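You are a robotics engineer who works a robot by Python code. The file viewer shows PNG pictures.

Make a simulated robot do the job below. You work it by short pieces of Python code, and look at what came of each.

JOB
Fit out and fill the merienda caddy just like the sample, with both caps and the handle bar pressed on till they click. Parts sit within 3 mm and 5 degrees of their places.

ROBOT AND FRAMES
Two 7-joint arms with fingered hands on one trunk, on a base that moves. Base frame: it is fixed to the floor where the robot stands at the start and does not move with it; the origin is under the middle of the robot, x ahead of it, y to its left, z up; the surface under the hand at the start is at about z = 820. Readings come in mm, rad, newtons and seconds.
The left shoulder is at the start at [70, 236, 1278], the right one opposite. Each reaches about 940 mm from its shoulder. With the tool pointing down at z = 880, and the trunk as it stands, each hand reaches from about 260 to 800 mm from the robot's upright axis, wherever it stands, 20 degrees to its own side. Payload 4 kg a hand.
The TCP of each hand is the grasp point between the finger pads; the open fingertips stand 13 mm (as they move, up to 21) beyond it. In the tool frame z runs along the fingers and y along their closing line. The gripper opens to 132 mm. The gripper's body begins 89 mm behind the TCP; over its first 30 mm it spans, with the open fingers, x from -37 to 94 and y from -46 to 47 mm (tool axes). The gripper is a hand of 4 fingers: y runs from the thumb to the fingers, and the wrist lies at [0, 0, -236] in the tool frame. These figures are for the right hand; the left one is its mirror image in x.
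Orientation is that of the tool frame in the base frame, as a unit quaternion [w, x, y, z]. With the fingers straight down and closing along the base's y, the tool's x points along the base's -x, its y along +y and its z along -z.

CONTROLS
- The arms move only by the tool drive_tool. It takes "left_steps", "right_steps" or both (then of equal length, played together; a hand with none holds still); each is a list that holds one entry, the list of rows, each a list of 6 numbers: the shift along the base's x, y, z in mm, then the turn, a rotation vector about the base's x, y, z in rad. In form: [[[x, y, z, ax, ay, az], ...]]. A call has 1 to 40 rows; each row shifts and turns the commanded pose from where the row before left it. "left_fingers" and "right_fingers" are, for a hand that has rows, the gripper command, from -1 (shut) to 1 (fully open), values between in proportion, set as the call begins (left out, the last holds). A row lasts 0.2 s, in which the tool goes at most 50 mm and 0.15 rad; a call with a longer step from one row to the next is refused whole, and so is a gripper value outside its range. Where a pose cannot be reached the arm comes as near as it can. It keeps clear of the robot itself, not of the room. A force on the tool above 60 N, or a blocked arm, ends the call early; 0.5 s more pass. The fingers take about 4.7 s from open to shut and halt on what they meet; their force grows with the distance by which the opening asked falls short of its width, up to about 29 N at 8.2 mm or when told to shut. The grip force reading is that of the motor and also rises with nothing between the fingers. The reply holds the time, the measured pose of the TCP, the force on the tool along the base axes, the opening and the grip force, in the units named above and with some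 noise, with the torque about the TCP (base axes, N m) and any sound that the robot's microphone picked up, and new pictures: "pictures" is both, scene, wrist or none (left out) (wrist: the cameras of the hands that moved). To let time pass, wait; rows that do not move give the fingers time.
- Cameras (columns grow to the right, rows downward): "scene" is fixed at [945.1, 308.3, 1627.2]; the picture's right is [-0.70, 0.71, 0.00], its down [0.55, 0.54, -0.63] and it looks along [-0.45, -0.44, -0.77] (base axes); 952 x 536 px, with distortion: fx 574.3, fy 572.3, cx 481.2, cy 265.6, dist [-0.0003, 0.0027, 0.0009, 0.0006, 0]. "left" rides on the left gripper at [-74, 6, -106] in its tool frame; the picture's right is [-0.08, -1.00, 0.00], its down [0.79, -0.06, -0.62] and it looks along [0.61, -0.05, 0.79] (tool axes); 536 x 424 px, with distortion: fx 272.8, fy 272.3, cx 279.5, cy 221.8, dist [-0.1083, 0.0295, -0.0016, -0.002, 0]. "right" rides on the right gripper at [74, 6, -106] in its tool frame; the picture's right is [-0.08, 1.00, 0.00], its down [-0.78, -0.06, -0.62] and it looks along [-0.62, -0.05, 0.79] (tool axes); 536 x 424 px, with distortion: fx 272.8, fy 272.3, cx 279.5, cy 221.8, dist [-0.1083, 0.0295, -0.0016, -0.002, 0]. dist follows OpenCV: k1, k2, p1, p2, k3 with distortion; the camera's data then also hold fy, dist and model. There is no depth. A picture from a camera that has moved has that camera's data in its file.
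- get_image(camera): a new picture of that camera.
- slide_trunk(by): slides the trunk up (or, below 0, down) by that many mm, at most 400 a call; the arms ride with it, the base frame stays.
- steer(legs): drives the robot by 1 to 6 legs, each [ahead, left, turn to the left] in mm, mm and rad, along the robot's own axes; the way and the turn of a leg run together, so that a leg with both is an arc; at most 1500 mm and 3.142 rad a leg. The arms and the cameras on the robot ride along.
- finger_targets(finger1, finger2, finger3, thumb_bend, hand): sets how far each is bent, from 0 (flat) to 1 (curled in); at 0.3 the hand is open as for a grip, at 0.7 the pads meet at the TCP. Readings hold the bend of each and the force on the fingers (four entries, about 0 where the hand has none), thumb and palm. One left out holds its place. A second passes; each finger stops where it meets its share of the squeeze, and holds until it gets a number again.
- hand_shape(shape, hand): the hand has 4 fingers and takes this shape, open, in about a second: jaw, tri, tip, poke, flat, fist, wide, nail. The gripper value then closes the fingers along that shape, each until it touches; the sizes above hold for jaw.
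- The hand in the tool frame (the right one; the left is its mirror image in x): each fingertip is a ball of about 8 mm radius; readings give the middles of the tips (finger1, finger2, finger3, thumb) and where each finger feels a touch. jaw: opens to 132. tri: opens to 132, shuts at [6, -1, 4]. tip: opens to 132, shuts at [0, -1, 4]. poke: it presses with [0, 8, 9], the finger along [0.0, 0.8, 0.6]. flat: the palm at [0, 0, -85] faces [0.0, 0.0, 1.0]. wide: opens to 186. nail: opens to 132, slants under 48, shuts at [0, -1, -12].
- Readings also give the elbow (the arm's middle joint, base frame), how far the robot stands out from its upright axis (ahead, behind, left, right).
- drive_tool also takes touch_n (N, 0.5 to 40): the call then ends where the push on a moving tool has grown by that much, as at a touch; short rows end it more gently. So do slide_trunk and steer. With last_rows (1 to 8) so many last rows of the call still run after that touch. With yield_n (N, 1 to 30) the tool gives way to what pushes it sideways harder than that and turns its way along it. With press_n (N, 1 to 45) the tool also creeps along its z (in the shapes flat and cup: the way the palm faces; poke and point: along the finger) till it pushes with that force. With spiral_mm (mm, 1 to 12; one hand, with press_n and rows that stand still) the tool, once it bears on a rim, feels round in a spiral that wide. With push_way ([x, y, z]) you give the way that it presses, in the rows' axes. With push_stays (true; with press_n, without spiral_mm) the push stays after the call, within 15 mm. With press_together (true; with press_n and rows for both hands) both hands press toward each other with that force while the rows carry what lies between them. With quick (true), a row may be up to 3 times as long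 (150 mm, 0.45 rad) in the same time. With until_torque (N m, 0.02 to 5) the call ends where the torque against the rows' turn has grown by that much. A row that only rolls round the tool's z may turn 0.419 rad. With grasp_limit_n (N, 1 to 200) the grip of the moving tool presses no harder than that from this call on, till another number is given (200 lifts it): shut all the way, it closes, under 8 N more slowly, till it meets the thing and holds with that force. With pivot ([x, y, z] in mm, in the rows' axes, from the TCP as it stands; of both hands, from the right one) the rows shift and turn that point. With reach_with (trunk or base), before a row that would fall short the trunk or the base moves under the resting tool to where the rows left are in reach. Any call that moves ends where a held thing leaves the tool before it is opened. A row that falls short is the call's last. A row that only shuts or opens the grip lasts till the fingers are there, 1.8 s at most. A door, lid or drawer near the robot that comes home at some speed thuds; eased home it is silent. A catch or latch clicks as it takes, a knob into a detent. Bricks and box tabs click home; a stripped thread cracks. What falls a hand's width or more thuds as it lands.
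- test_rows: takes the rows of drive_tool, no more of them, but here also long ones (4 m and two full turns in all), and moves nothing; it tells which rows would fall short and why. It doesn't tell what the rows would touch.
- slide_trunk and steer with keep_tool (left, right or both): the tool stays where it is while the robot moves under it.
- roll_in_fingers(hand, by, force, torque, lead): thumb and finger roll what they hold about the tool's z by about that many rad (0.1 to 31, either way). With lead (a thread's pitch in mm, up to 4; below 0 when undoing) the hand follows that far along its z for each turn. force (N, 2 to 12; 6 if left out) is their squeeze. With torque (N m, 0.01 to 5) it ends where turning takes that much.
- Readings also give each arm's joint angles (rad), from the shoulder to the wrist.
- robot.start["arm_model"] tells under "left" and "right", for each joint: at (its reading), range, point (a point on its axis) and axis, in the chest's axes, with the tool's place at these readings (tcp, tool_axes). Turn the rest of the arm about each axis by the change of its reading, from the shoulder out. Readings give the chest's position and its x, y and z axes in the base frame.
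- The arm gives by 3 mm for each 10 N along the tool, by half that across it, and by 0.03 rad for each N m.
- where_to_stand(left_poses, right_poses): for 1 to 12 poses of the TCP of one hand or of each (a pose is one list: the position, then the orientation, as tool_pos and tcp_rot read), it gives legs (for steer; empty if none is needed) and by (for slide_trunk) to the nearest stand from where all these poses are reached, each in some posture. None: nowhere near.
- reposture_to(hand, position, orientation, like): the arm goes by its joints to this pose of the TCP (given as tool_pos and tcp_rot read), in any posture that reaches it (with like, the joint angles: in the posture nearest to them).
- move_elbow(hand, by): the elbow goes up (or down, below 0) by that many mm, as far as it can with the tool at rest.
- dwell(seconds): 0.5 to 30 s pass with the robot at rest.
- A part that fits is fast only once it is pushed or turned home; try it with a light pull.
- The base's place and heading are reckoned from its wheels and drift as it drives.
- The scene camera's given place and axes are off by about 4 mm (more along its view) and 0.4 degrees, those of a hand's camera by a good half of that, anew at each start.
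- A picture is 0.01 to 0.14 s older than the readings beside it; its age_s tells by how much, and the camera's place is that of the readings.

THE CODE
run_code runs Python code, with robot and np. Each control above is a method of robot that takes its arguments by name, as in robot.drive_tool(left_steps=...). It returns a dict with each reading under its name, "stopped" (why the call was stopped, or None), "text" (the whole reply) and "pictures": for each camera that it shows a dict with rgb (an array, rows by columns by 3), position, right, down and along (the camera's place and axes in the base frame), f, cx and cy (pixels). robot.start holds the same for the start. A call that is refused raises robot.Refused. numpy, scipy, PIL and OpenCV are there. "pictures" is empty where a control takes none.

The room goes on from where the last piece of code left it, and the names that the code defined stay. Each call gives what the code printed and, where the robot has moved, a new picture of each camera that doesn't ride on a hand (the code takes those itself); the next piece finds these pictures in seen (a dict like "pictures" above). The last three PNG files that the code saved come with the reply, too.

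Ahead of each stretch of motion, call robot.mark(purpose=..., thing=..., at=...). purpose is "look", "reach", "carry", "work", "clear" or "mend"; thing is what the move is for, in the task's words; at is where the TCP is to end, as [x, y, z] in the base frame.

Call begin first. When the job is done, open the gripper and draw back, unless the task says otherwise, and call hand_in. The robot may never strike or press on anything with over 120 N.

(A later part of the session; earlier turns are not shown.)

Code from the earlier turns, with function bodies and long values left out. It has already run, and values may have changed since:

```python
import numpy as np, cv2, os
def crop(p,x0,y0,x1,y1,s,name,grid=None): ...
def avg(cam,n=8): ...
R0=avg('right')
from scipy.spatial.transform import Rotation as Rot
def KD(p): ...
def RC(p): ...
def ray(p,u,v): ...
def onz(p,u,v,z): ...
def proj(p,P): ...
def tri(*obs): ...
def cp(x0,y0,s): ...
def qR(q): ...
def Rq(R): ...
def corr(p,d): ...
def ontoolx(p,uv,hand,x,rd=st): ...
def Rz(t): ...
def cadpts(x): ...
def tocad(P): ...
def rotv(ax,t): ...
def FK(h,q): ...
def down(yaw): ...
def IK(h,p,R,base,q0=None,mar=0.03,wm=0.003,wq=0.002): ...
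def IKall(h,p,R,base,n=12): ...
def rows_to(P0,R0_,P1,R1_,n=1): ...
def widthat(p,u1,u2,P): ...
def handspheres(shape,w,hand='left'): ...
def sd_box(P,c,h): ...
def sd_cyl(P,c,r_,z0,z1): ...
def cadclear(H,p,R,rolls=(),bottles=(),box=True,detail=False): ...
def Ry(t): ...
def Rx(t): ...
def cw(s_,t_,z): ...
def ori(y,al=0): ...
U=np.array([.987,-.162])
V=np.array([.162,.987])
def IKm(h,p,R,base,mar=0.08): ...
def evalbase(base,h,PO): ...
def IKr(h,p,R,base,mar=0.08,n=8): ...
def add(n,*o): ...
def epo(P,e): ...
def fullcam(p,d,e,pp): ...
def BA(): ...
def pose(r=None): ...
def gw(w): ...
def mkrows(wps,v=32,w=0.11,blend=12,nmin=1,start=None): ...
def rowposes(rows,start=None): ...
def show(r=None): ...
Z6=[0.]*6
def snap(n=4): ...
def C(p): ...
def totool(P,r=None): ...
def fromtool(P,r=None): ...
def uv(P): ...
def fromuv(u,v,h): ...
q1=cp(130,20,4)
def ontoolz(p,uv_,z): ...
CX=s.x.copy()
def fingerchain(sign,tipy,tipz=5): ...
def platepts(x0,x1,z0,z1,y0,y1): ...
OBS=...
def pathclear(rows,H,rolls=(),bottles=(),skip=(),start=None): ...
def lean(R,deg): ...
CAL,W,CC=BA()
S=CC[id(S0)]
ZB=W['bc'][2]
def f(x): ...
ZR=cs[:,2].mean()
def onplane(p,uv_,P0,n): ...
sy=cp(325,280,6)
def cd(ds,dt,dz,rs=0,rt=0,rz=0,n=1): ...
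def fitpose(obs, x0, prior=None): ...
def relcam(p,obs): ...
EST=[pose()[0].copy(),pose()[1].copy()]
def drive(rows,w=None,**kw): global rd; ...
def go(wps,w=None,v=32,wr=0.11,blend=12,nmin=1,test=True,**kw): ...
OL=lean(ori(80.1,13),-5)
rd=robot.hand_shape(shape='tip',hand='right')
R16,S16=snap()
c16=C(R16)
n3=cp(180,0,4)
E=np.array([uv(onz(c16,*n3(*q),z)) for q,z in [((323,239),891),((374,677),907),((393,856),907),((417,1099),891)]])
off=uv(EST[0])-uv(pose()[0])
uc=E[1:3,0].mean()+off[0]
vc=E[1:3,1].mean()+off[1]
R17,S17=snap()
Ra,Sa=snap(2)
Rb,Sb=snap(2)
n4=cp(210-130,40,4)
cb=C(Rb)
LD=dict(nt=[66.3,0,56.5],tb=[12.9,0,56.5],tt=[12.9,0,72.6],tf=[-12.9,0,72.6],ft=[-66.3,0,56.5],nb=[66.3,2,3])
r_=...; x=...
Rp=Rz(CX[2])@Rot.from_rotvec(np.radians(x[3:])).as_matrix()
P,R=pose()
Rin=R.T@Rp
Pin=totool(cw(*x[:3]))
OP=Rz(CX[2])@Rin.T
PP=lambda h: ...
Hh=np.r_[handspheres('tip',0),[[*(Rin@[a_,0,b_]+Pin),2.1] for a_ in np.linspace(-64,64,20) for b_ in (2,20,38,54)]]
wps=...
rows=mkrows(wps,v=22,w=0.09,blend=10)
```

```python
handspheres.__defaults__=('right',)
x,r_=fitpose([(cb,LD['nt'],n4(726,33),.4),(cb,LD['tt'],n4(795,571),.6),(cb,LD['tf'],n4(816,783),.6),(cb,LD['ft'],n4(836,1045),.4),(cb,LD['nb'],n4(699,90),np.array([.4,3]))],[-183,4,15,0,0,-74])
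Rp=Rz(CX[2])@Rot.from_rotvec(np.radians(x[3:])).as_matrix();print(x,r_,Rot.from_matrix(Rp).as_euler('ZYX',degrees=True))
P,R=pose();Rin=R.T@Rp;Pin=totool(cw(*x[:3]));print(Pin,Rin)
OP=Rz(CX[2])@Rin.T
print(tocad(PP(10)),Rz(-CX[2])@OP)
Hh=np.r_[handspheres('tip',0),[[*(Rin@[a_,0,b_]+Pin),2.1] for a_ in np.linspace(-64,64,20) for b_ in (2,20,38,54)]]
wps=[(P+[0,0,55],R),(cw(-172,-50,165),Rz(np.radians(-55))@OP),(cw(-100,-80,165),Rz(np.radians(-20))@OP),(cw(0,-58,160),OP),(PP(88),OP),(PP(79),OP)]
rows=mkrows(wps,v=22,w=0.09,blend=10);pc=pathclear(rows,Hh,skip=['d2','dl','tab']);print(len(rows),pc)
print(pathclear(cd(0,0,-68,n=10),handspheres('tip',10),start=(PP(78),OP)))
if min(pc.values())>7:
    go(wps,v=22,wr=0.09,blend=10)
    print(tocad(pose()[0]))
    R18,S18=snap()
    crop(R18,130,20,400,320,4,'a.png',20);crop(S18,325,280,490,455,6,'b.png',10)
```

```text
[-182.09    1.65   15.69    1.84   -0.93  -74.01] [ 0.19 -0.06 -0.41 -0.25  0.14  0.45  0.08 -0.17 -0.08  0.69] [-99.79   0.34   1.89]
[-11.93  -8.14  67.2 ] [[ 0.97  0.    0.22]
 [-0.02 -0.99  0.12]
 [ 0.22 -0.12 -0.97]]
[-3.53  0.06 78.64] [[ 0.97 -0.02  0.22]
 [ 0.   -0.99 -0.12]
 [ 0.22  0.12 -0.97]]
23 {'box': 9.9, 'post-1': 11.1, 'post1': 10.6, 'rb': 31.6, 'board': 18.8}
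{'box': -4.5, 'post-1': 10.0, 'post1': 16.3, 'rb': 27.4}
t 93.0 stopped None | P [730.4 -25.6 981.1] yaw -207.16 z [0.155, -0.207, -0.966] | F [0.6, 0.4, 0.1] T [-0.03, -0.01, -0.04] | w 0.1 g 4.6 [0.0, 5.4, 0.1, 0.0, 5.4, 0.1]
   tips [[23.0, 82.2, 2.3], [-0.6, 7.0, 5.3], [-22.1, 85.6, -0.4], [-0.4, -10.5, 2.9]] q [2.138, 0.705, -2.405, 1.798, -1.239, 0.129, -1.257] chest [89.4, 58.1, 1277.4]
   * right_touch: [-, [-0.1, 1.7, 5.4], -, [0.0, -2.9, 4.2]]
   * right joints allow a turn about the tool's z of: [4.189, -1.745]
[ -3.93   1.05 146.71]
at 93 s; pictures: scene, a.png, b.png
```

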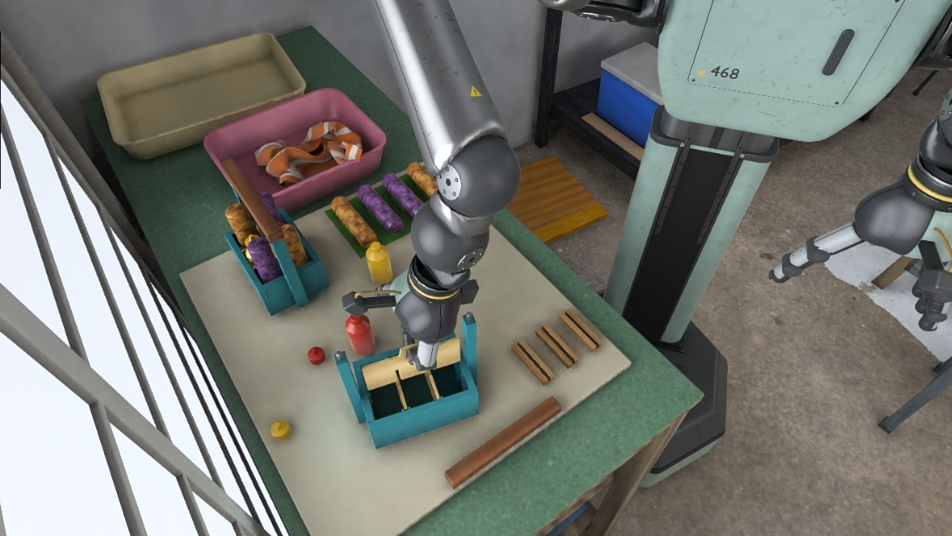

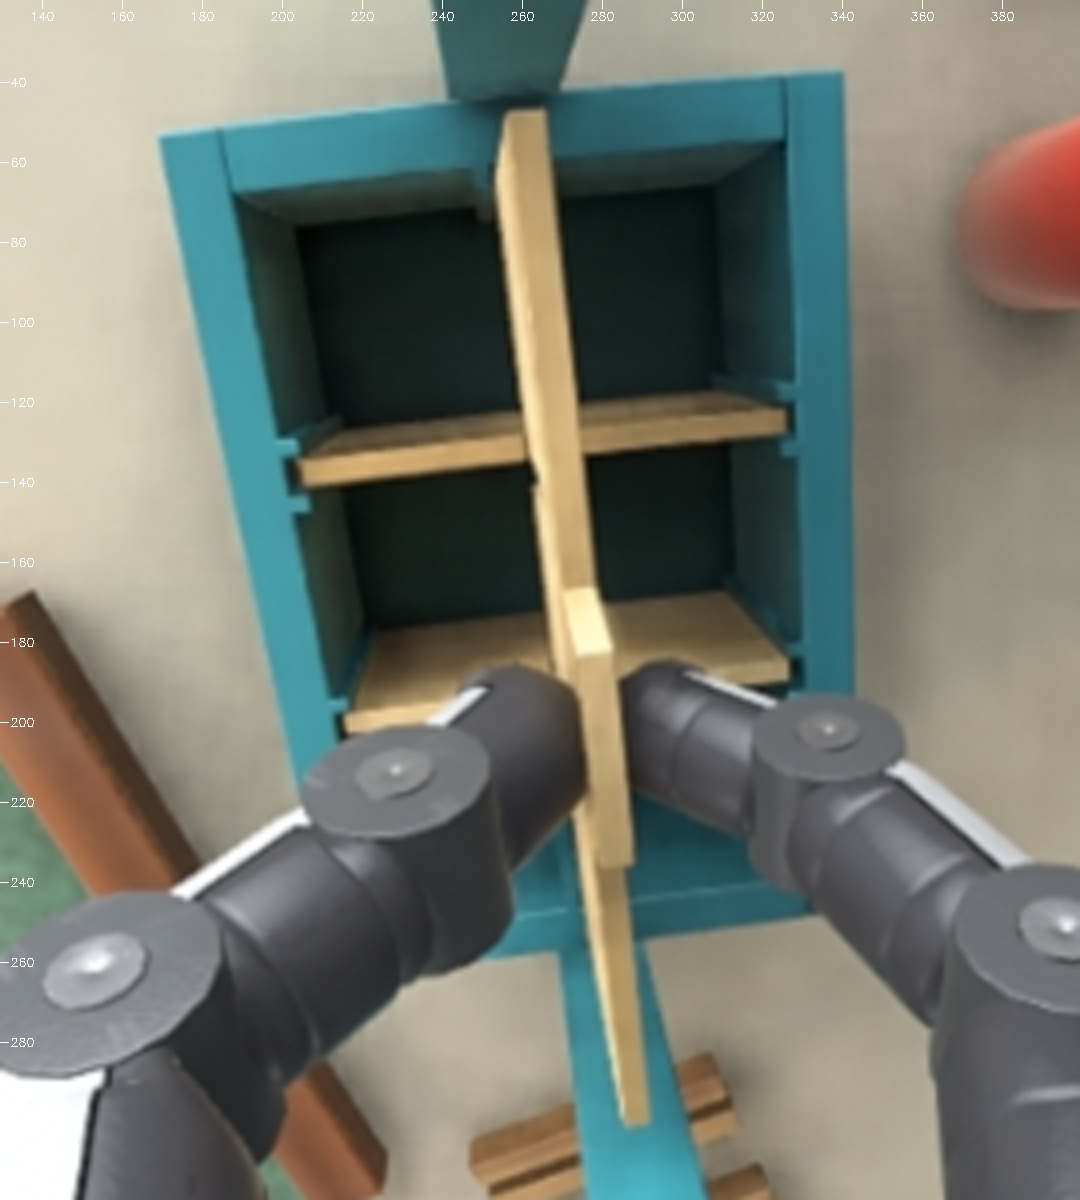

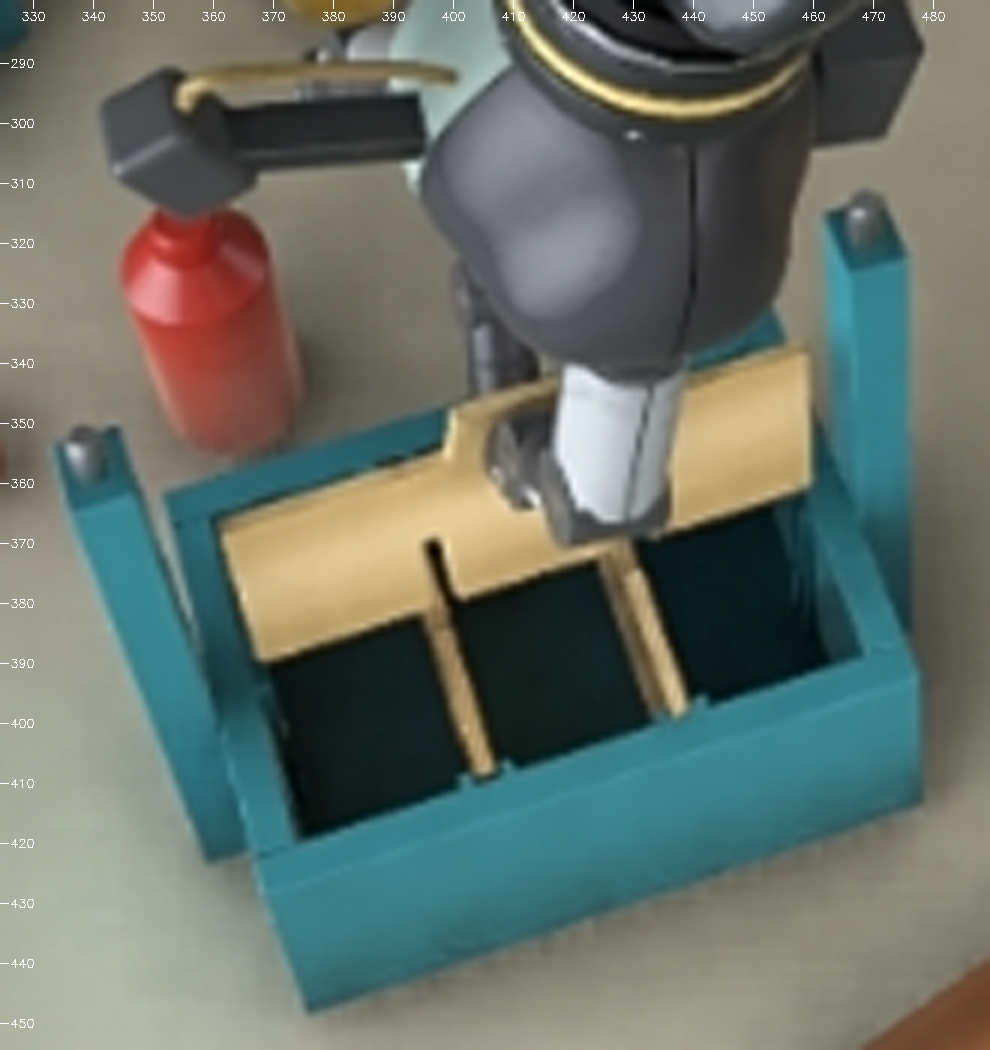

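```python
c18=relcam(R18,[(W['c++'],q1(159,137)),(W['c+-'],q1(844,71)),(W['ci++'],q1(232,194)),(W['ci+-'],q1(784,141)),(cw(-76.4,8.2,70),q1(557,951)),(cw(-76.4,-8.2,70),q1(645,940)),(cw(23.3,42.3,65.7),q1(300,474)),(cw(23.3,-42.3,65.7),q1(785,418)),(cw(-23.3,42.3,65.7),q1(346,723)),(cw(-23.3,-42.3,65.7),q1(789,671))])
obs=[(c18,LD['nt'],q1(526,110),.4),(c18,LD['tt'],q1(595,655),.6),(c18,LD['tf'],q1(617,865),.6),(c18,LD['ft'],q1(637,1125),.4),(c18,LD['nb'],q1(495,175),np.array([.4,3])),
(S,[66.3,-2,56.5],sy(218,521),.6),(S,[-66.3,-2,56.5],sy(806,344),.6),(S,[65.8,2,0],sy(259,665),.6),(S,[-65.8,2,0],sy(813,487),.6),(S,[23.3,2,0],sy(440,609),.6)]
x,r_=fitpose(obs,[0,0,79,0,0,0]);print(x,r_)
Rp=Rot.from_rotvec(np.radians(x[3:])).as_matrix();print(Rp@[66.3,0,0]+x[:3],Rp@[-66.3,0,0]+x[:3])
print(fitpose(obs[:5],[0,0,79,0,0,0])[0])
print([tocad(onz(c18,*q1(*q),ZR)) for q in [(473,170),(484,190),(450,97),(560,90)]])
```

```text
relcam shift [ 0.79  0.29 -1.07] [ 0.07 -0.14 -0.04] res 1.2908287378890009
[-1.86  1.   78.36  0.69 -0.95  0.25] [-0.24 -0.25  0.24 -0.53  0.34  0.88 -0.48 -0.66 -0.18 -0.24  0.62  0.02 -0.68 -0.23  1.18 -0.95 -0.39  0.43  1.38 -1.33]
[64.43  1.29 79.46] [-68.15   0.71  77.26]
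[-2.05  0.93 78.32  0.63 -0.78  0.26]
[array([66.48,  6.3 , 70.  ]), array([63.45,  4.97, 70.  ]), array([77.04,  8.43, 70.  ]), array([76.58, -8.51, 70.  ])]
at 93 s; pictures: none, as the robot has not moved
```

```python
drive(cd(3.0,-0.15,-5.5,rs=-0.65,rt=0.9,rz=-0.25,n=3))
print(tocad(pose()[0]))
R18,S18=snap()
crop(R18,130,20,400,320,4,'a.png',20);crop(S18,325,280,490,455,6,'b.png',10)
```

```text
t 93.9 stopped None | P [732.9 -28.4 977.3] yaw -206.88 z [0.135, -0.208, -0.969] | F [0.4, -0.5, 0.5] T [0.0, -0.03, 0.01] | w 0.1 g 5.1 [0.0, 5.4, 0.0, 0.0, 5.4, 0.0]
   tips [[23.0, 82.2, 2.3], [-0.6, 7.0, 5.3], [-22.1, 85.6, -0.4], [-0.4, -10.5, 2.9]] q [2.122, 0.7, -2.409, 1.765, -1.237, 0.15, -1.285] chest [89.3, 58.1, 1277.5]
   * right_touch: [-, [0.2, 1.5, 5.5], -, [-0.3, -1.3, 4.0]]
   * right joints allow a turn about the tool's z of: [4.363, -1.745]
[ -0.46  -0.38 142.91]
at 94 s; pictures: scene, a.png, b.png
```

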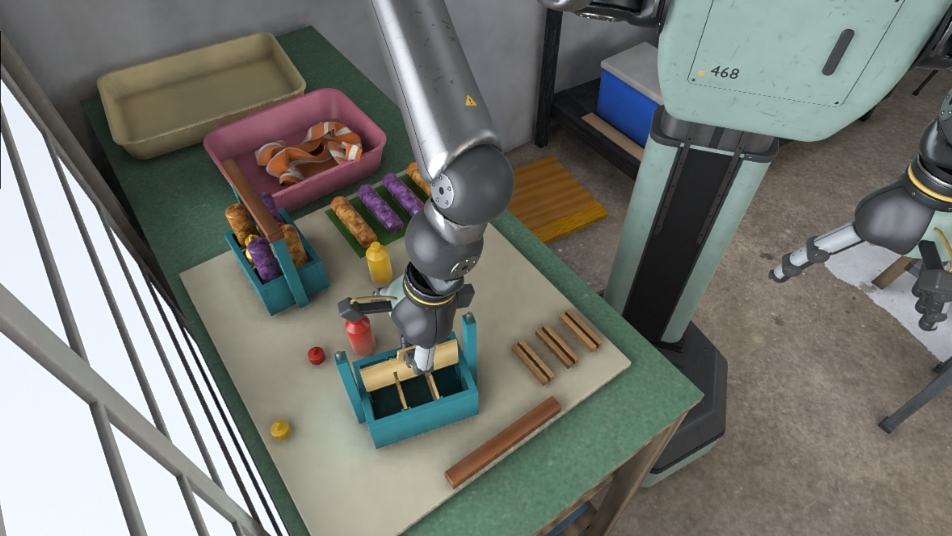

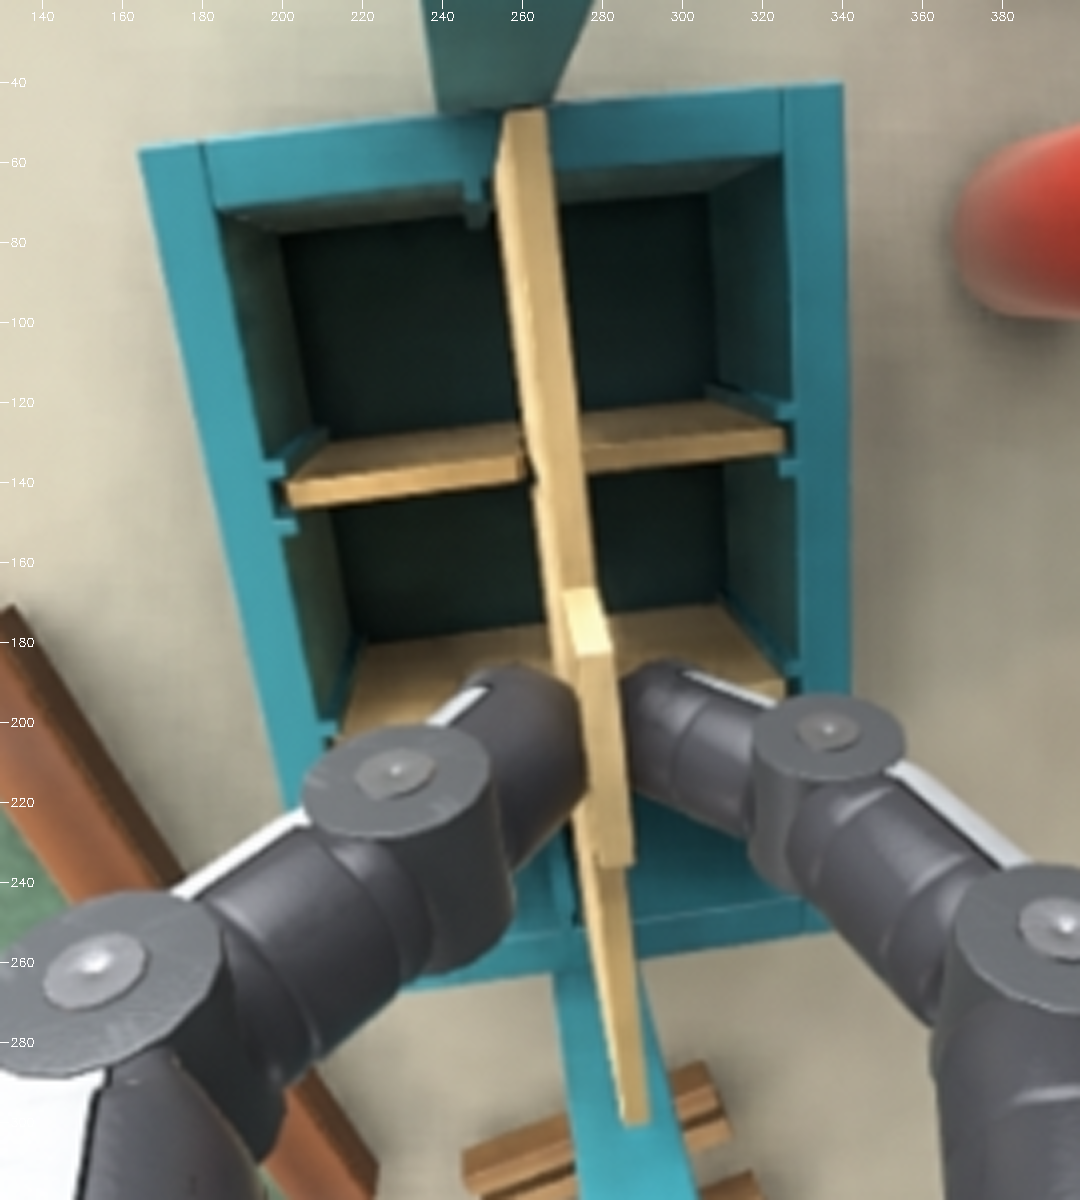

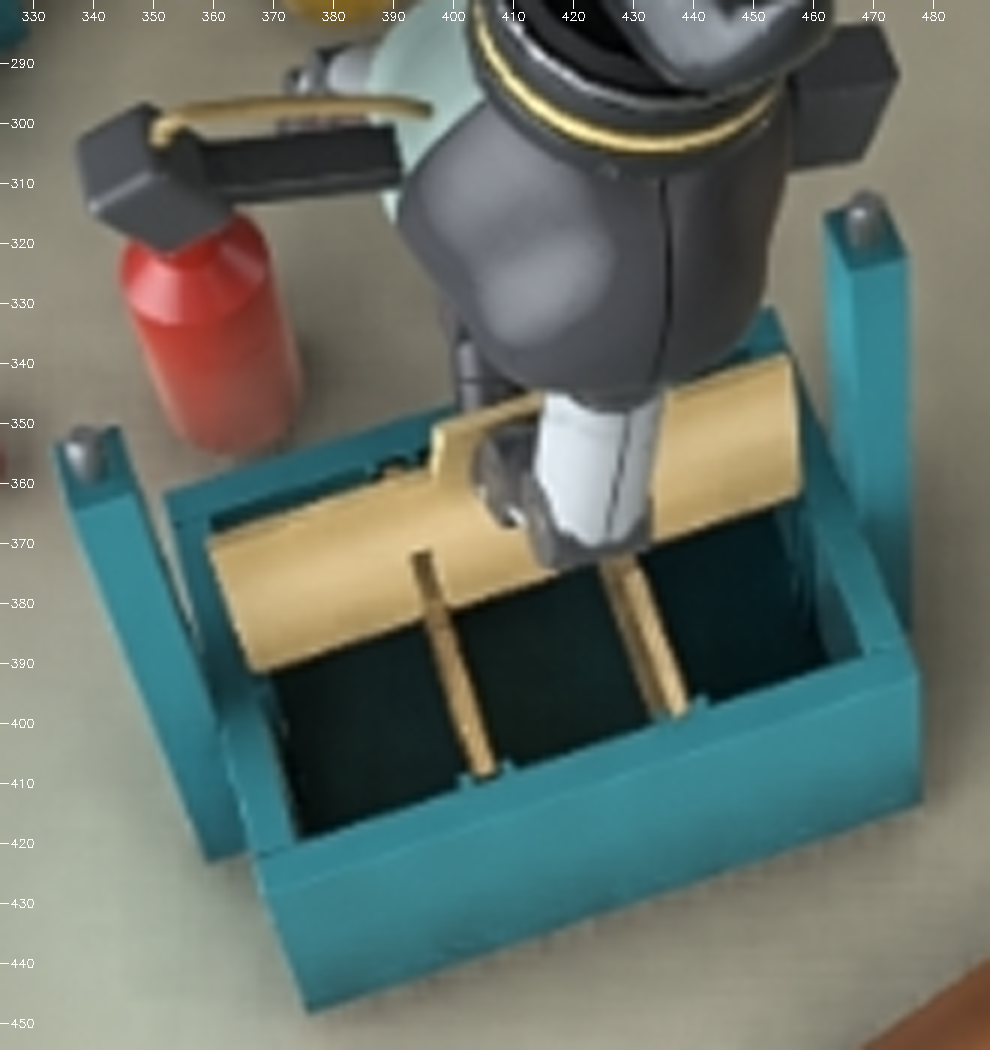

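```python
c18=relcam(R18,[(W['c++'],q1(137,151)),(W['c+-'],q1(843,83)),(W['ci++'],q1(214,211)),(W['ci+-'],q1(783,154)),(cw(-76.4,8.2,70),q1(552,974)),(cw(-76.4,-8.2,70),q1(640,961)),(cw(23.3,42.3,65.7),q1(289,495)),(cw(23.3,-42.3,65.7),q1(784,438))])
obs=[(c18,LD['nt'],q1(526,110),.4),(c18,LD['tt'],q1(595,655),.6),(c18,LD['tf'],q1(617,865),.6),(c18,LD['ft'],q1(637,1125),.4),(c18,LD['nb'],q1(495,175),np.array([.4,3])),
(S,[66.3,-2,56.5],sy(205,538),.6),(S,[-66.3,-2,56.5],sy(790,353),.6),(S,[65.8,2,0],sy(253,677),.6),(S,[-65.8,2,0],sy(803,493),.6),(S,[23.3,2,0],sy(434,617),.6)]
x,r_=fitpose(obs,[0,0,79,0,0,0]);print(x,r_)
Rp=Rot.from_rotvec(np.radians(x[3:])).as_matrix();print(Rp@[66.3,0,0]+x[:3],Rp@[-66.3,0,0]+x[:3])
if np.abs(x[:2]).max()<1.3:
    drive(cd(-x[0]*.8,-x[1]*.8,-1.5,rz=-x[5]*.8,n=2)+cd(0,0,-(x[2]-1.5-67),n=4),touch_n=2)
    R19,S19=snap()
    crop(R19,130,20,400,320,4,'a.png',20);crop(S19,325,280,490,455,6,'b.png',10)
```

```text
relcam shift [ 0.28  1.1  -1.06] [-0.04 -0.29 -0.05] res 1.2276850383012743
[ 0.67 -0.52 73.12 -0.02  0.32  0.11] [-0.29  0.21  0.25 -0.9   0.41  0.64 -0.29 -0.09 -0.23 -0.07  0.56 -0.02 -0.77  0.45  0.59 -1.27 -0.81  0.58  0.37 -0.9 ]
[66.97 -0.39 72.75] [-65.63  -0.64  73.49]
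t 95.4 stopped None | P [734.1 -26.8 971.2] yaw -207.41 z [0.133, -0.213, -0.968] | F [-0.2, -0.6, 0.4] T [0.03, 0.05, -0.03] | w 0.1 g 5.1 [0.1, 5.3, 0.1, 0.0, 5.5, 0.1]
   tips [[23.0, 82.2, 2.3], [-0.6, 7.0, 5.3], [-22.1, 85.6, -0.4], [-0.4, -10.5, 2.9]] q [2.107, 0.696, -2.409, 1.758, -1.232, 0.145, -1.276] chest [89.3, 58.2, 1277.4]
   * right_touch: [-, [0.4, 2.0, 4.2], -, [0.3, -1.9, 4.2]]
   * right joints allow a turn about the tool's z of: [4.363, -1.745]
at 95 s; pictures: scene, a.png, b.png
```

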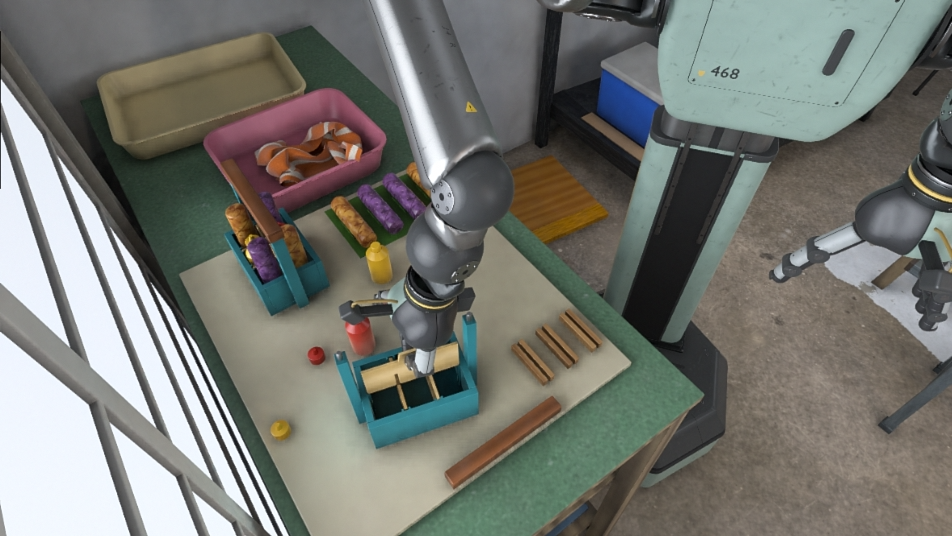

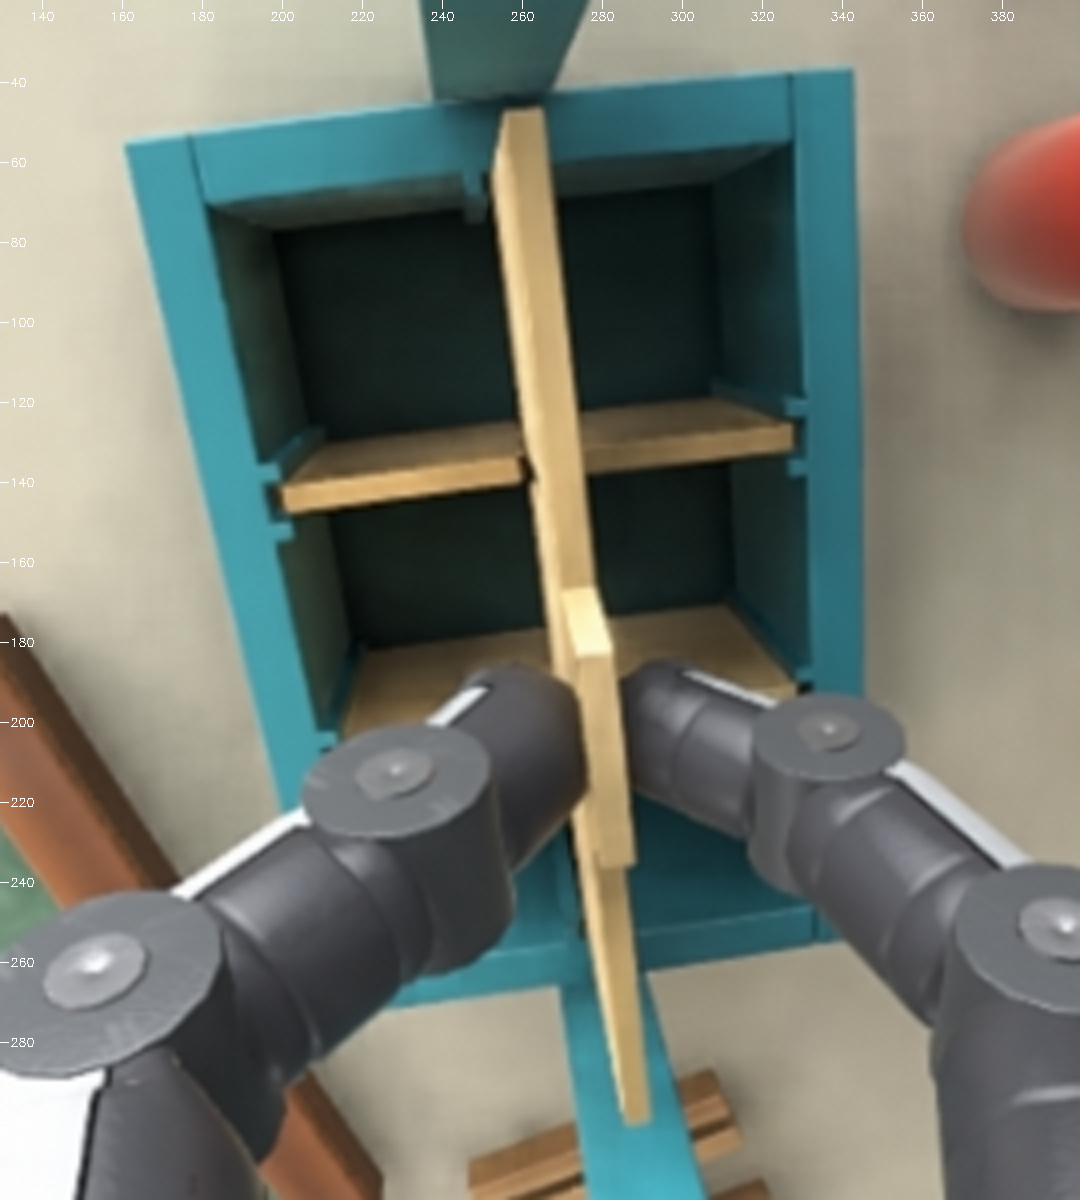

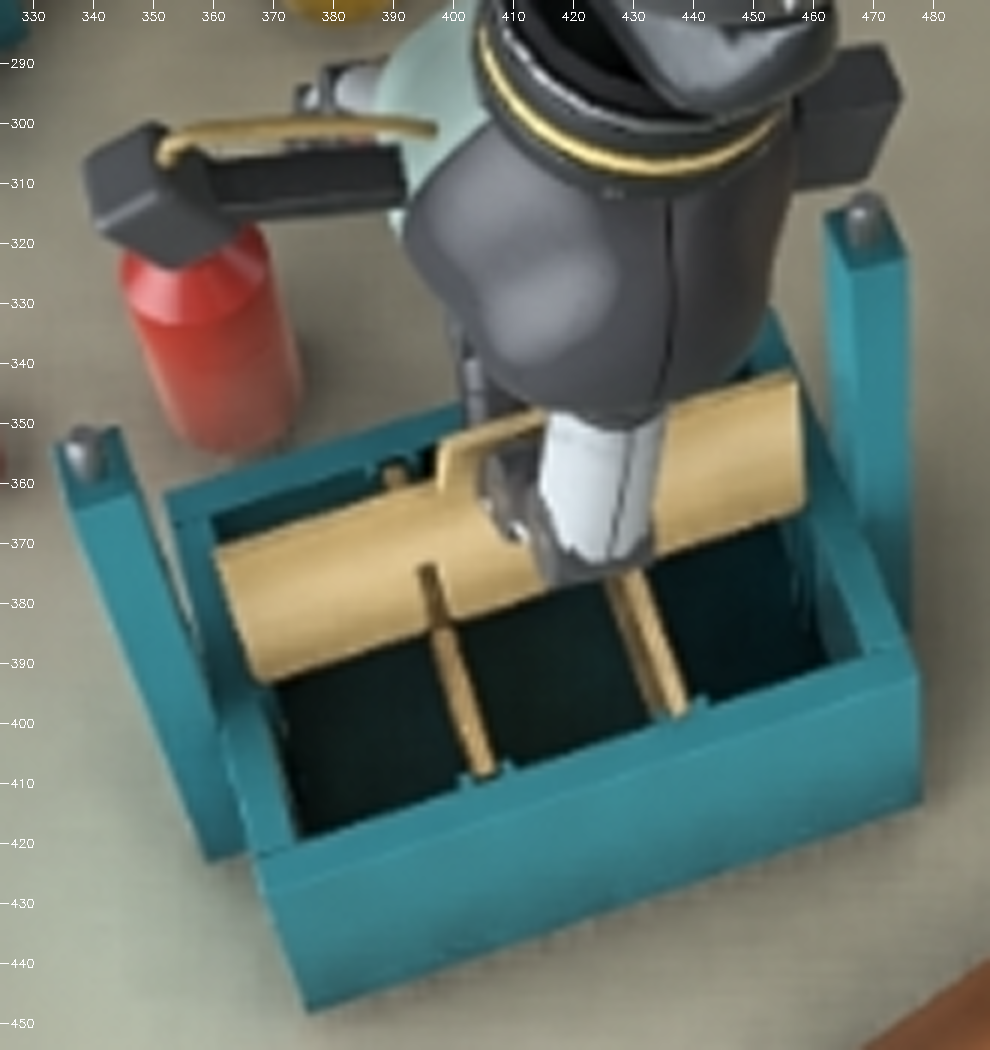

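```python
drive(cd(0,0,-9,n=4)+cd(0,0,-44,n=14)+cd(0,0,-7,n=6),touch_n=5)
print(tocad(pose()[0]))
R19,S19=snap()
crop(R19,100,0,430,340,4,'a.png',20);crop(S19,325,280,490,455,6,'b.png',10)
```

```text
t 100.5 stopped None | P [733.3 -27.  913.1] yaw -207.51 z [0.133, -0.211, -0.968] | F [0.3, 0.9, 5.2] T [-0.02, 0.0, 0.02] | w 0.1 g 4.7 [0.0, 6.4, 0.1, 0.0, 6.2, 0.0]
   tips [[23.0, 82.2, 2.3], [-0.6, 7.0, 5.3], [-22.1, 85.6, -0.4], [0.1, -9.6, 2.9]] q [1.916, 0.724, -2.307, 1.698, -1.229, 0.019, -1.297] chest [87.6, 56.6, 1279.1]
   * right_touch: [-, [-0.2, 2.2, 5.0], -, [-0.4, -2.6, 4.3]]
   * right joints allow a turn about the tool's z of: [4.363, -1.745]
[-0.71  1.05 78.71]
at 101 s; pictures: scene, a.png, b.png
```

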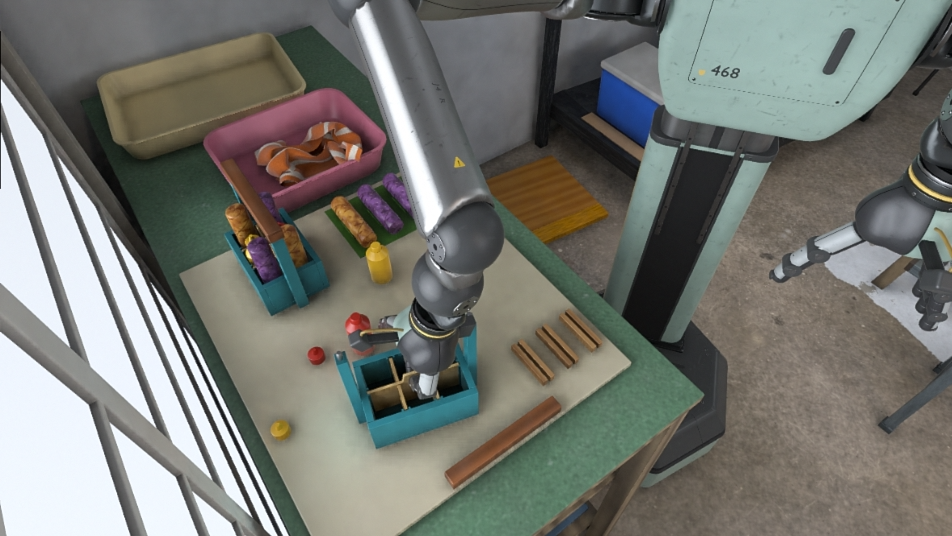

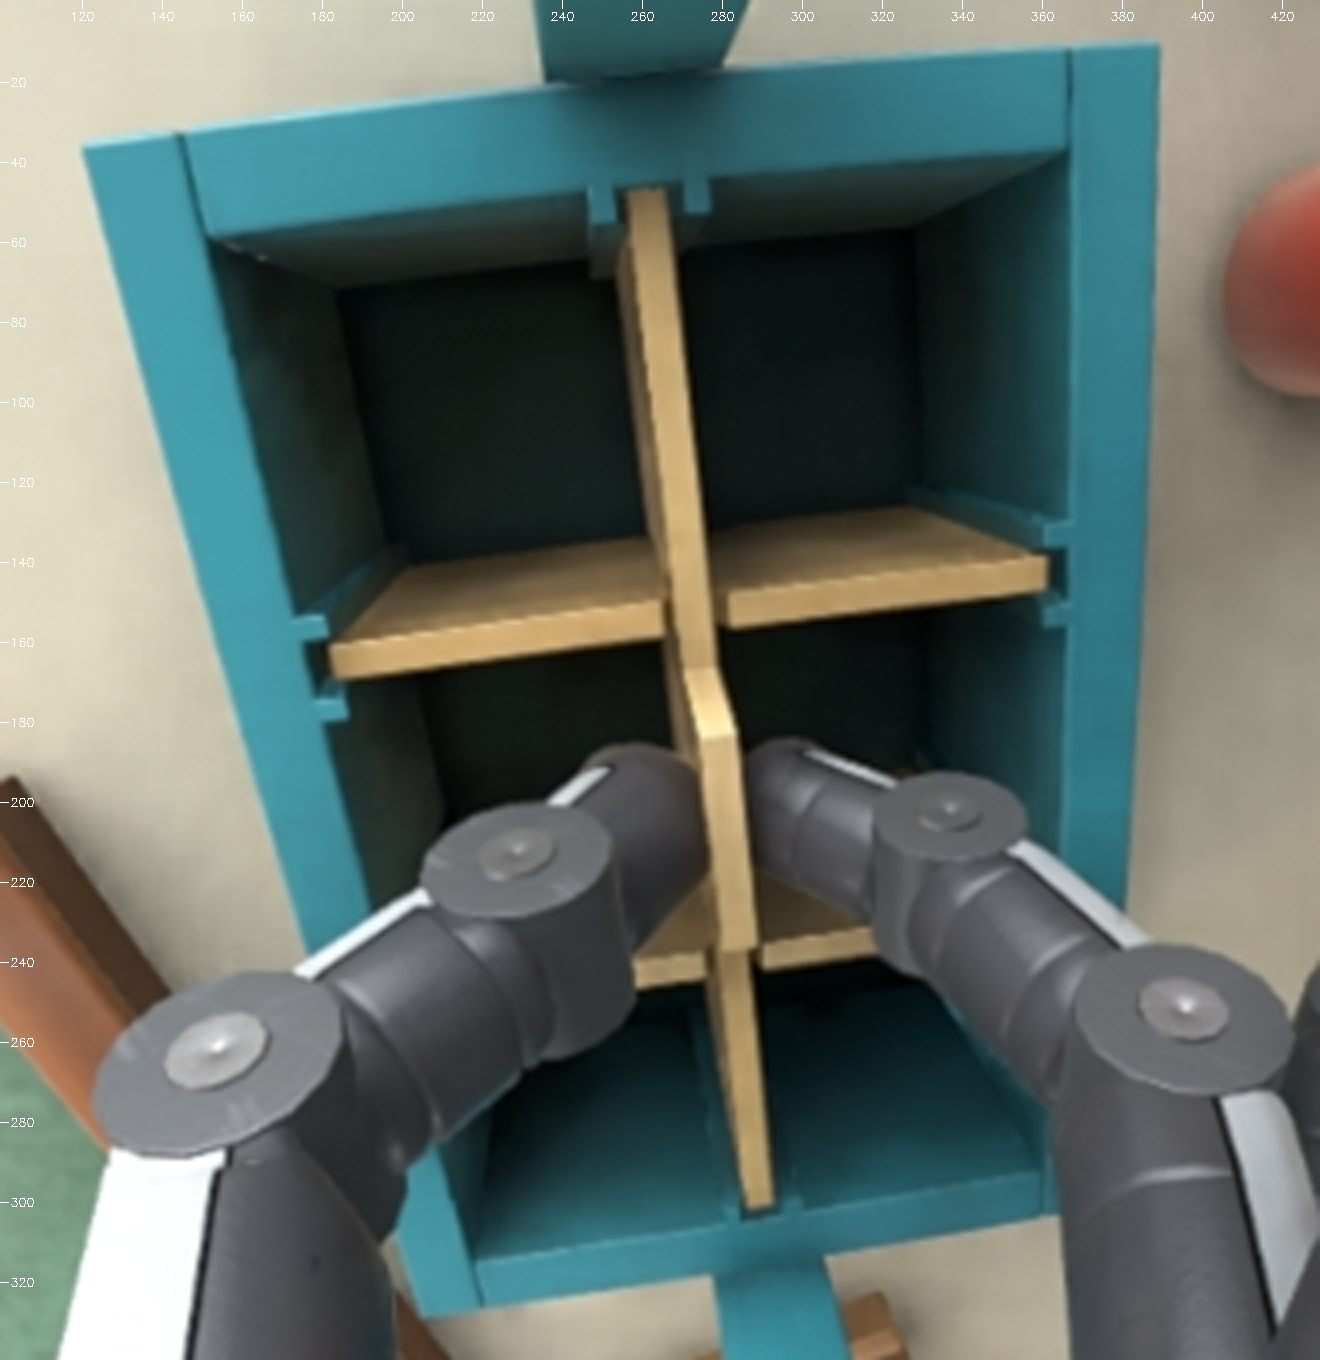

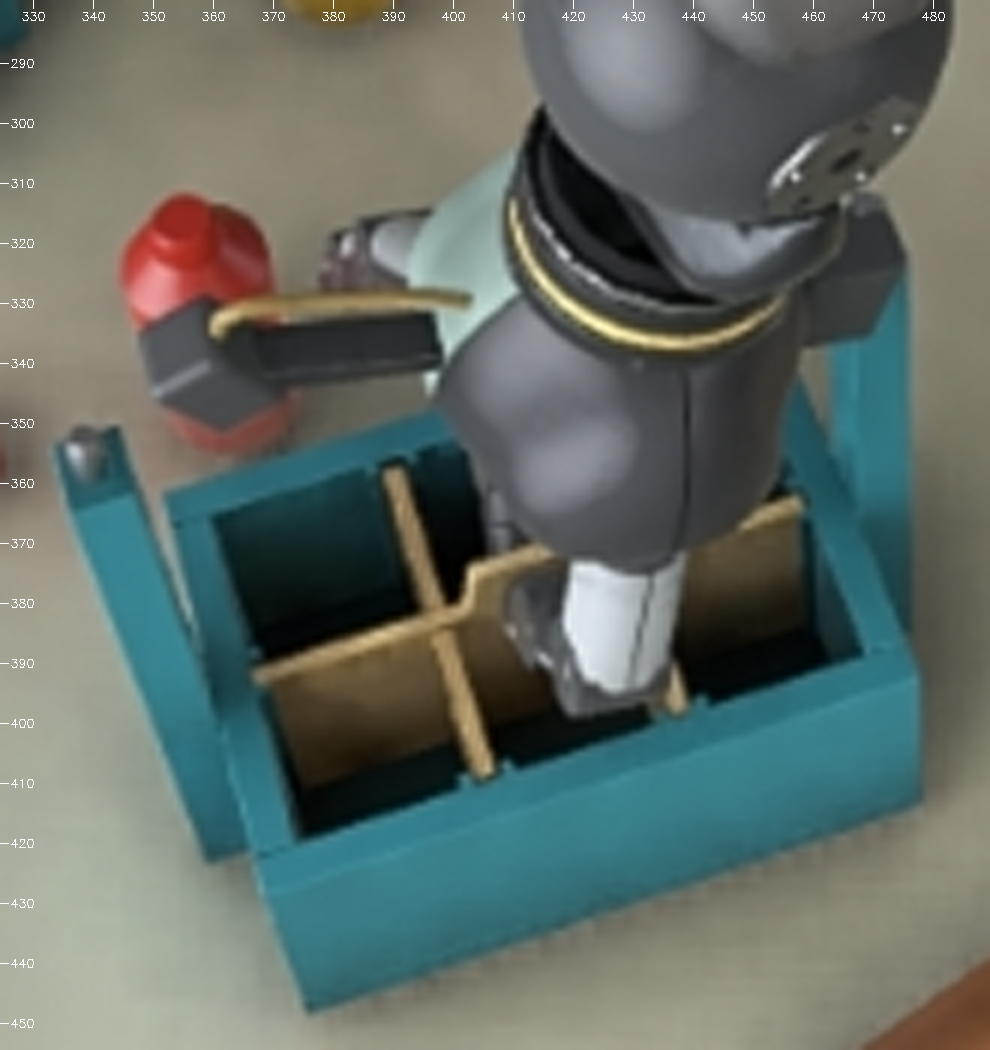

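```python
Rr=CC[id(R0)]
def az(p,u,v):
    o,d=ray(p,u,v);return o[:2],d[:2]/np.linalg.norm(d[:2])
for sq in [(100,395),(60,150)]:
    o1,d1_=az(S,*sq);o2,d2_=az(Rr,402,305)
    t=np.linalg.solve(np.c_[d1_,-d2_],o2-o1);X=o1+t[0]*d1_;print(sq,X,X@U,X@V)
print('table far edge',uv(onz(Rr,100,274,821)),uv(onz(S,290,535,821)),uv(onz(S,150,270,821)))
print('box corner',[totool(onplane(S,sy(*q),pose()[0],pose()[1][:,1])) for q in [(880,215),(905,260),(872,335)]])
def handspheres(shape,w,hand='right',sag=True):
    out=[]
    def chain(x,ch):
        for (p,q),r_ in zip(zip(ch[:-1],ch[1:]),(11,10,8.7)):
            for t in np.linspace(0,1,6): out.append([x,*(p+(q-p)*t),r_])
    chain(0,fingerchain(-1,w/2+10,4));chain(0,fingerchain(1,w/2+8))
    for x in (23,-23):
        if shape=='jaw': chain(x,fingerchain(1,w/2+8))
        else:
            for tip in ([[100,-10],[82,2.5]] if sag else [[100,-10]]):
                chain(x,[np.array([31.,-92])+(np.array(tip)-[31,-92])*t for t in (0,.46,.78,1)])
    for x in (-25,0,25):
        for y in (-31,-10,10,31):
            for z in (-104,-123,-145): out.append([x,y,z,16])
    for z in (-170,-200,-236): out.append([0,0,z,42])
    out+=[[76,6,-108,21],[52,6,-115,13],[-38,0,-130,14],[-38,0,-148,14]]
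    return np.array(out)
for k in ('d2','dl','tab'): OBS.pop(k,None)
OBS['rc']=('c',[795.5,-194.7],13,0,24);OBS['yc']=('c',[903.3,-130.5],13,0,24)
OBS['sample']=('b',[791,-255,35],[54,77,35]);OBS['sample2']=('b',[791,-255,96],[11,96,96]);OBS['sample3']=('b',[791,-255,70],[41,64,70])
print(uv(W['st1']),uv(W['st2']),uv(W['bar1']),uv(W['bar4']),W['rbt'],W['ybt'],W['rct'],W['yct'])
def clr(P,R,H,rolls=(),bottles=(),skip=()):
    d=pathclear([Z6],H,rolls,bottles,tuple(skip)+('board',),start=(np.array(P,float),R));return min(d.values()) if d else 40
Hc=handspheres('tip',34)
ys=list(range(-120,250,15));print('yaw   ',' '.join('%4d'%y for y in ys))
for n,P,bt,sk in [('rc',[795.5,-194.7,ZB+14.5],[],['rc']),('rb',[730.5,-159.6,ZB+89],[],['rb']),('rpl1',cw(0,-23,99),[],['rb']),('rpl2',cw(0,-23,99),[(0,23)],['rb']),('yc',[903.3,-130.5,ZB+14.5],[],['yc','rc']),('yb',[619.3,-248.2,ZB+89],[],['yb','rb']),('ypl1',cw(0,23,99),[],[]),('ypl2',cw(0,23,99),[(0,-23)],['rb'])]:
    print('%-6s'%n,' '.join('%4d'%clr(P,lean(ori(y),-2),Hc,(),bt,sk) for y in ys))
```

```text
(100, 395) [1007.9   -58.92] 1004.3439122754331 105.12451716008177
(60, 150) [924.86 -95.7 ] 928.3427142584259 55.36839802916773
table far edge [ 976.42 -640.3   -13.39] [964.82 147.86 -13.39] [ 976.2  -416.74  -13.39]
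box corner [array([ -49.71,   -0.  , -146.65]), array([ -60.97,    0.  , -124.32]), array([-61.76,  -0.  , -90.91])]
[ 736.59 -180.59   70.08] [ 734.46 -332.05   70.06] [ 780.38 -160.82  191.08] [ 797.11 -352.03  191.38] [ 730.44 -160.47  917.67] [ 619.14 -248.91  917.72] [ 794.75 -195.93  857.39] [ 902.5  -132.13  858.59]
yaw    -120 -105  -90  -75  -60  -45  -30  -15    0   15   30   45   60   75   90  105  120  135  150  165  180  195  210  225  240
rc       -9   -4    7    2   12    2   16    1  -19   -5  -14  -27   -8  -22  -17   -2   10   -5   -7   -9   -1    5   10   -2   -9
rb       24   34   38   23    7    6    4   11   11   11   11   18   33   40   29   23   20   21   22   18   16   14   19   25   24
rpl1    -12   -3  -11   -6   13    4    5   16   16    4  -13   -1  -12   -4   12   16   16   16   15    4    5   16   16    6  -12
rpl2    -12   -3  -11   -6    5   -1   -4   -3    1    4  -13   -1  -12   -4   12   13    5   -1   -4   -3    1    8   16    6  -12
yc      -57  -57  -58  -56  -48  -33  -13    0    0   -1   -5   -7   -8  -11  -11   -7  -15  -29  -39  -44  -44  -38  -37  -50  -57
yb        4    5   18   35   40   40   40   40   40   40   40   40   40   40   40   40   40   40   37   32   37   27    8    0    4
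ypl1    -12   -4   12   16   16   16   15    4    5   16   16    6  -12   -3  -11   -6   13    4    5   16   16    4  -13   -1  -12
ypl2    -12   -4   12   13    5   -1   -4   -3    1    8   16    6  -12   -3  -11   -6    5   -1   -4   -3    1    4  -13   -1  -12
at 101 s; pictures: none, as the robot has not moved
```

```python
_hs=handspheres
def handspheres(shape,w,hand='right',sag=True): return np.r_[_hs(shape,w,hand,sag),[[-47,0,-108,15],[-47,0,-130,15]]]
import inspect
def pathclear(rows,H,rolls=(),bottles=(),skip=(),start=None):
    worst={}
    for P,R in rowposes(rows,start):
        d=cadclear(H,tocad(P),Rz(-CX[2])@R,rolls,bottles,detail=True)
        Q=H[:,:3]@R.T+P;Qc=(Q-[CX[0],CX[1],ZB])@Rz(CX[2]);Q[:,2]-=ZB;Quv=np.c_[Q[:,:2]@U,Q[:,:2]@V,Q[:,2]]
        d['tab']=(sd_box(Qc,[0,0,70],[14,2,13])-H[:,3]).min()
        for k,o in OBS.items():
            d[k]=((sd_cyl(Q,*o[1:]) if o[0]=='c' else sd_box(Quv,*o[1:]))-H[:,3]).min()
        d['board']=(Q[:,2]-H[:,3]).min();d['window']=(992-Quv[:,0]-H[:,3]).min()
        for k,v_ in d.items(): worst[k]=min(worst.get(k,1e9),v_)
    return {k:round(float(v_),1) for k,v_ in worst.items() if v_<40 and k not in skip}
Hc=handspheres('tip',40)
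rc=np.array([795.2,-195.5])
print([(y,round(clr([*rc,ZB+14.5],lean(ori(y),-2),Hc,(),[],['rc']))) for y in range(108,134,3)])
OC=lean(ori(118),-2)
P,R=pose();EST[:]=[P,R]
wps=[(P+[0,0,32],R),(cw(15,-55,130),ori(148,7)),(cw(100,-120,125),ori(122)),([*rc,ZB+95],OC),([*rc,ZB+48],OC)]
rows=mkrows(wps,v=26,blend=10);print(len(rows),pathclear(rows,Hc,skip=['tab','box']),pathclear([Z6],Hc))
print(robot.test_rows(right_steps=[rows+[[0,0,-34,0,0,0]]])['text'])
```

```text
[(108, 1), (111, 4), (114, 6), (117, 8), (120, 11), (123, 13), (126, 9), (129, 4), (132, -1)]
14 {'post-1': -3.8, 'post1': 15.9, 'rb': 14.7, 'sample': 26.5, 'rc': 16.2, 'sample2': 20.4, 'sample3': 39.5, 'board': 34.3} {'box': -6.7, 'post-1': -4.6, 'post1': 13.8, 'tab': 16.7, 'rb': 24.8}
every row is in reach
right fingertips at the last pose, as now bent (base frame): [[734.0, -256.0, 847.0], [789.0, -200.0, 841.0], [709.0, -217.0, 849.0], [803.0, -193.0, 843.0]]
at 101 s; pictures: scene
```

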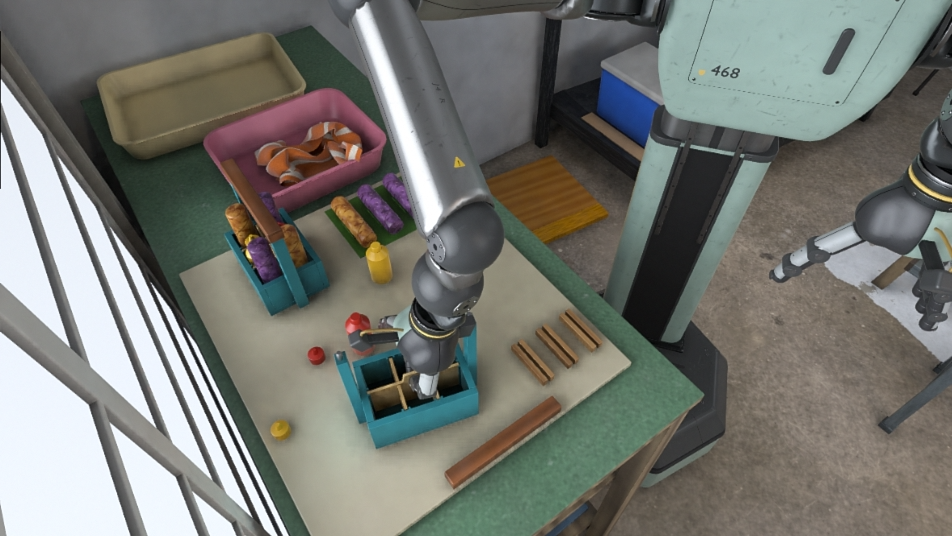

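```python
OC=lean(ori(122),-2)
robot.mark(purpose='clear',thing='long divider',at=[float(x) for x in P+[0,0,32]])
drive([[0,0,1,0,0,0]]*2,w=40)
P,R=pose();EST[:]=[P,R]
wps=[(P+[3,-2,32],R),(cw(15,-55,130),ori(148,7)),(cw(100,-120,127),ori(125)),([*rc,ZB+95],OC),([*rc,ZB+48],OC)]
robot.mark(purpose='reach',thing='red cap',at=[float(rc[0]),float(rc[1]),float(ZB+14.5)])
go(wps,v=26,blend=10)
R20,S20=snap()
crop(R20,0,0,536,424,2,'a.png',50);crop(R20,220,100,340,220,8,'b.png',10);crop(S20,250,250,490,455,4,'c.png',20)
```

```text
t 101.4 stopped None | P [733.7 -27.5 912.6] yaw -207.41 z [0.131, -0.213, -0.968] | F [0.6, 0.1, -0.3] T [0.02, 0.0, 0.03] | w 1.9 g 0.0 [0.0, 0.0, 0.0, 0.1, 0.0, 0.0]
   tips [[23.0, 82.8, 1.2], [-0.6, 9.9, 6.6], [-23.1, 86.8, -0.2], [-0.8, -12.6, 4.3]] q [1.916, 0.726, -2.307, 1.696, -1.229, 0.019, -1.299] chest [88.8, 57.1, 1278.5]
   * right joints allow a turn about the tool's z of: [4.363, -1.745]
t 105.0 stopped None | P [ 795.8 -196.8  882.3] yaw -237.74 z [-0.026, -0.011, -1.0] | F [-0.5, -0.3, 0.4] T [0.02, 0.0, 0.0] | w 39.3 g 0.2 [0.0, 0.0, 0.1, 0.0, 0.1, 0.1]
   tips [[23.0, 94.9, -6.0], [-0.1, 28.7, 5.0], [-23.9, 102.0, -11.8], [-0.1, -30.1, 3.9]] q [1.798, 1.075, -2.234, 1.281, -1.18, 0.236, -1.45] chest [89.3, 56.9, 1276.9]
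   * right joints allow a turn about the tool's z of: [4.538, -1.571]
at 105 s; pictures: scene, a.png, b.png, c.png
```

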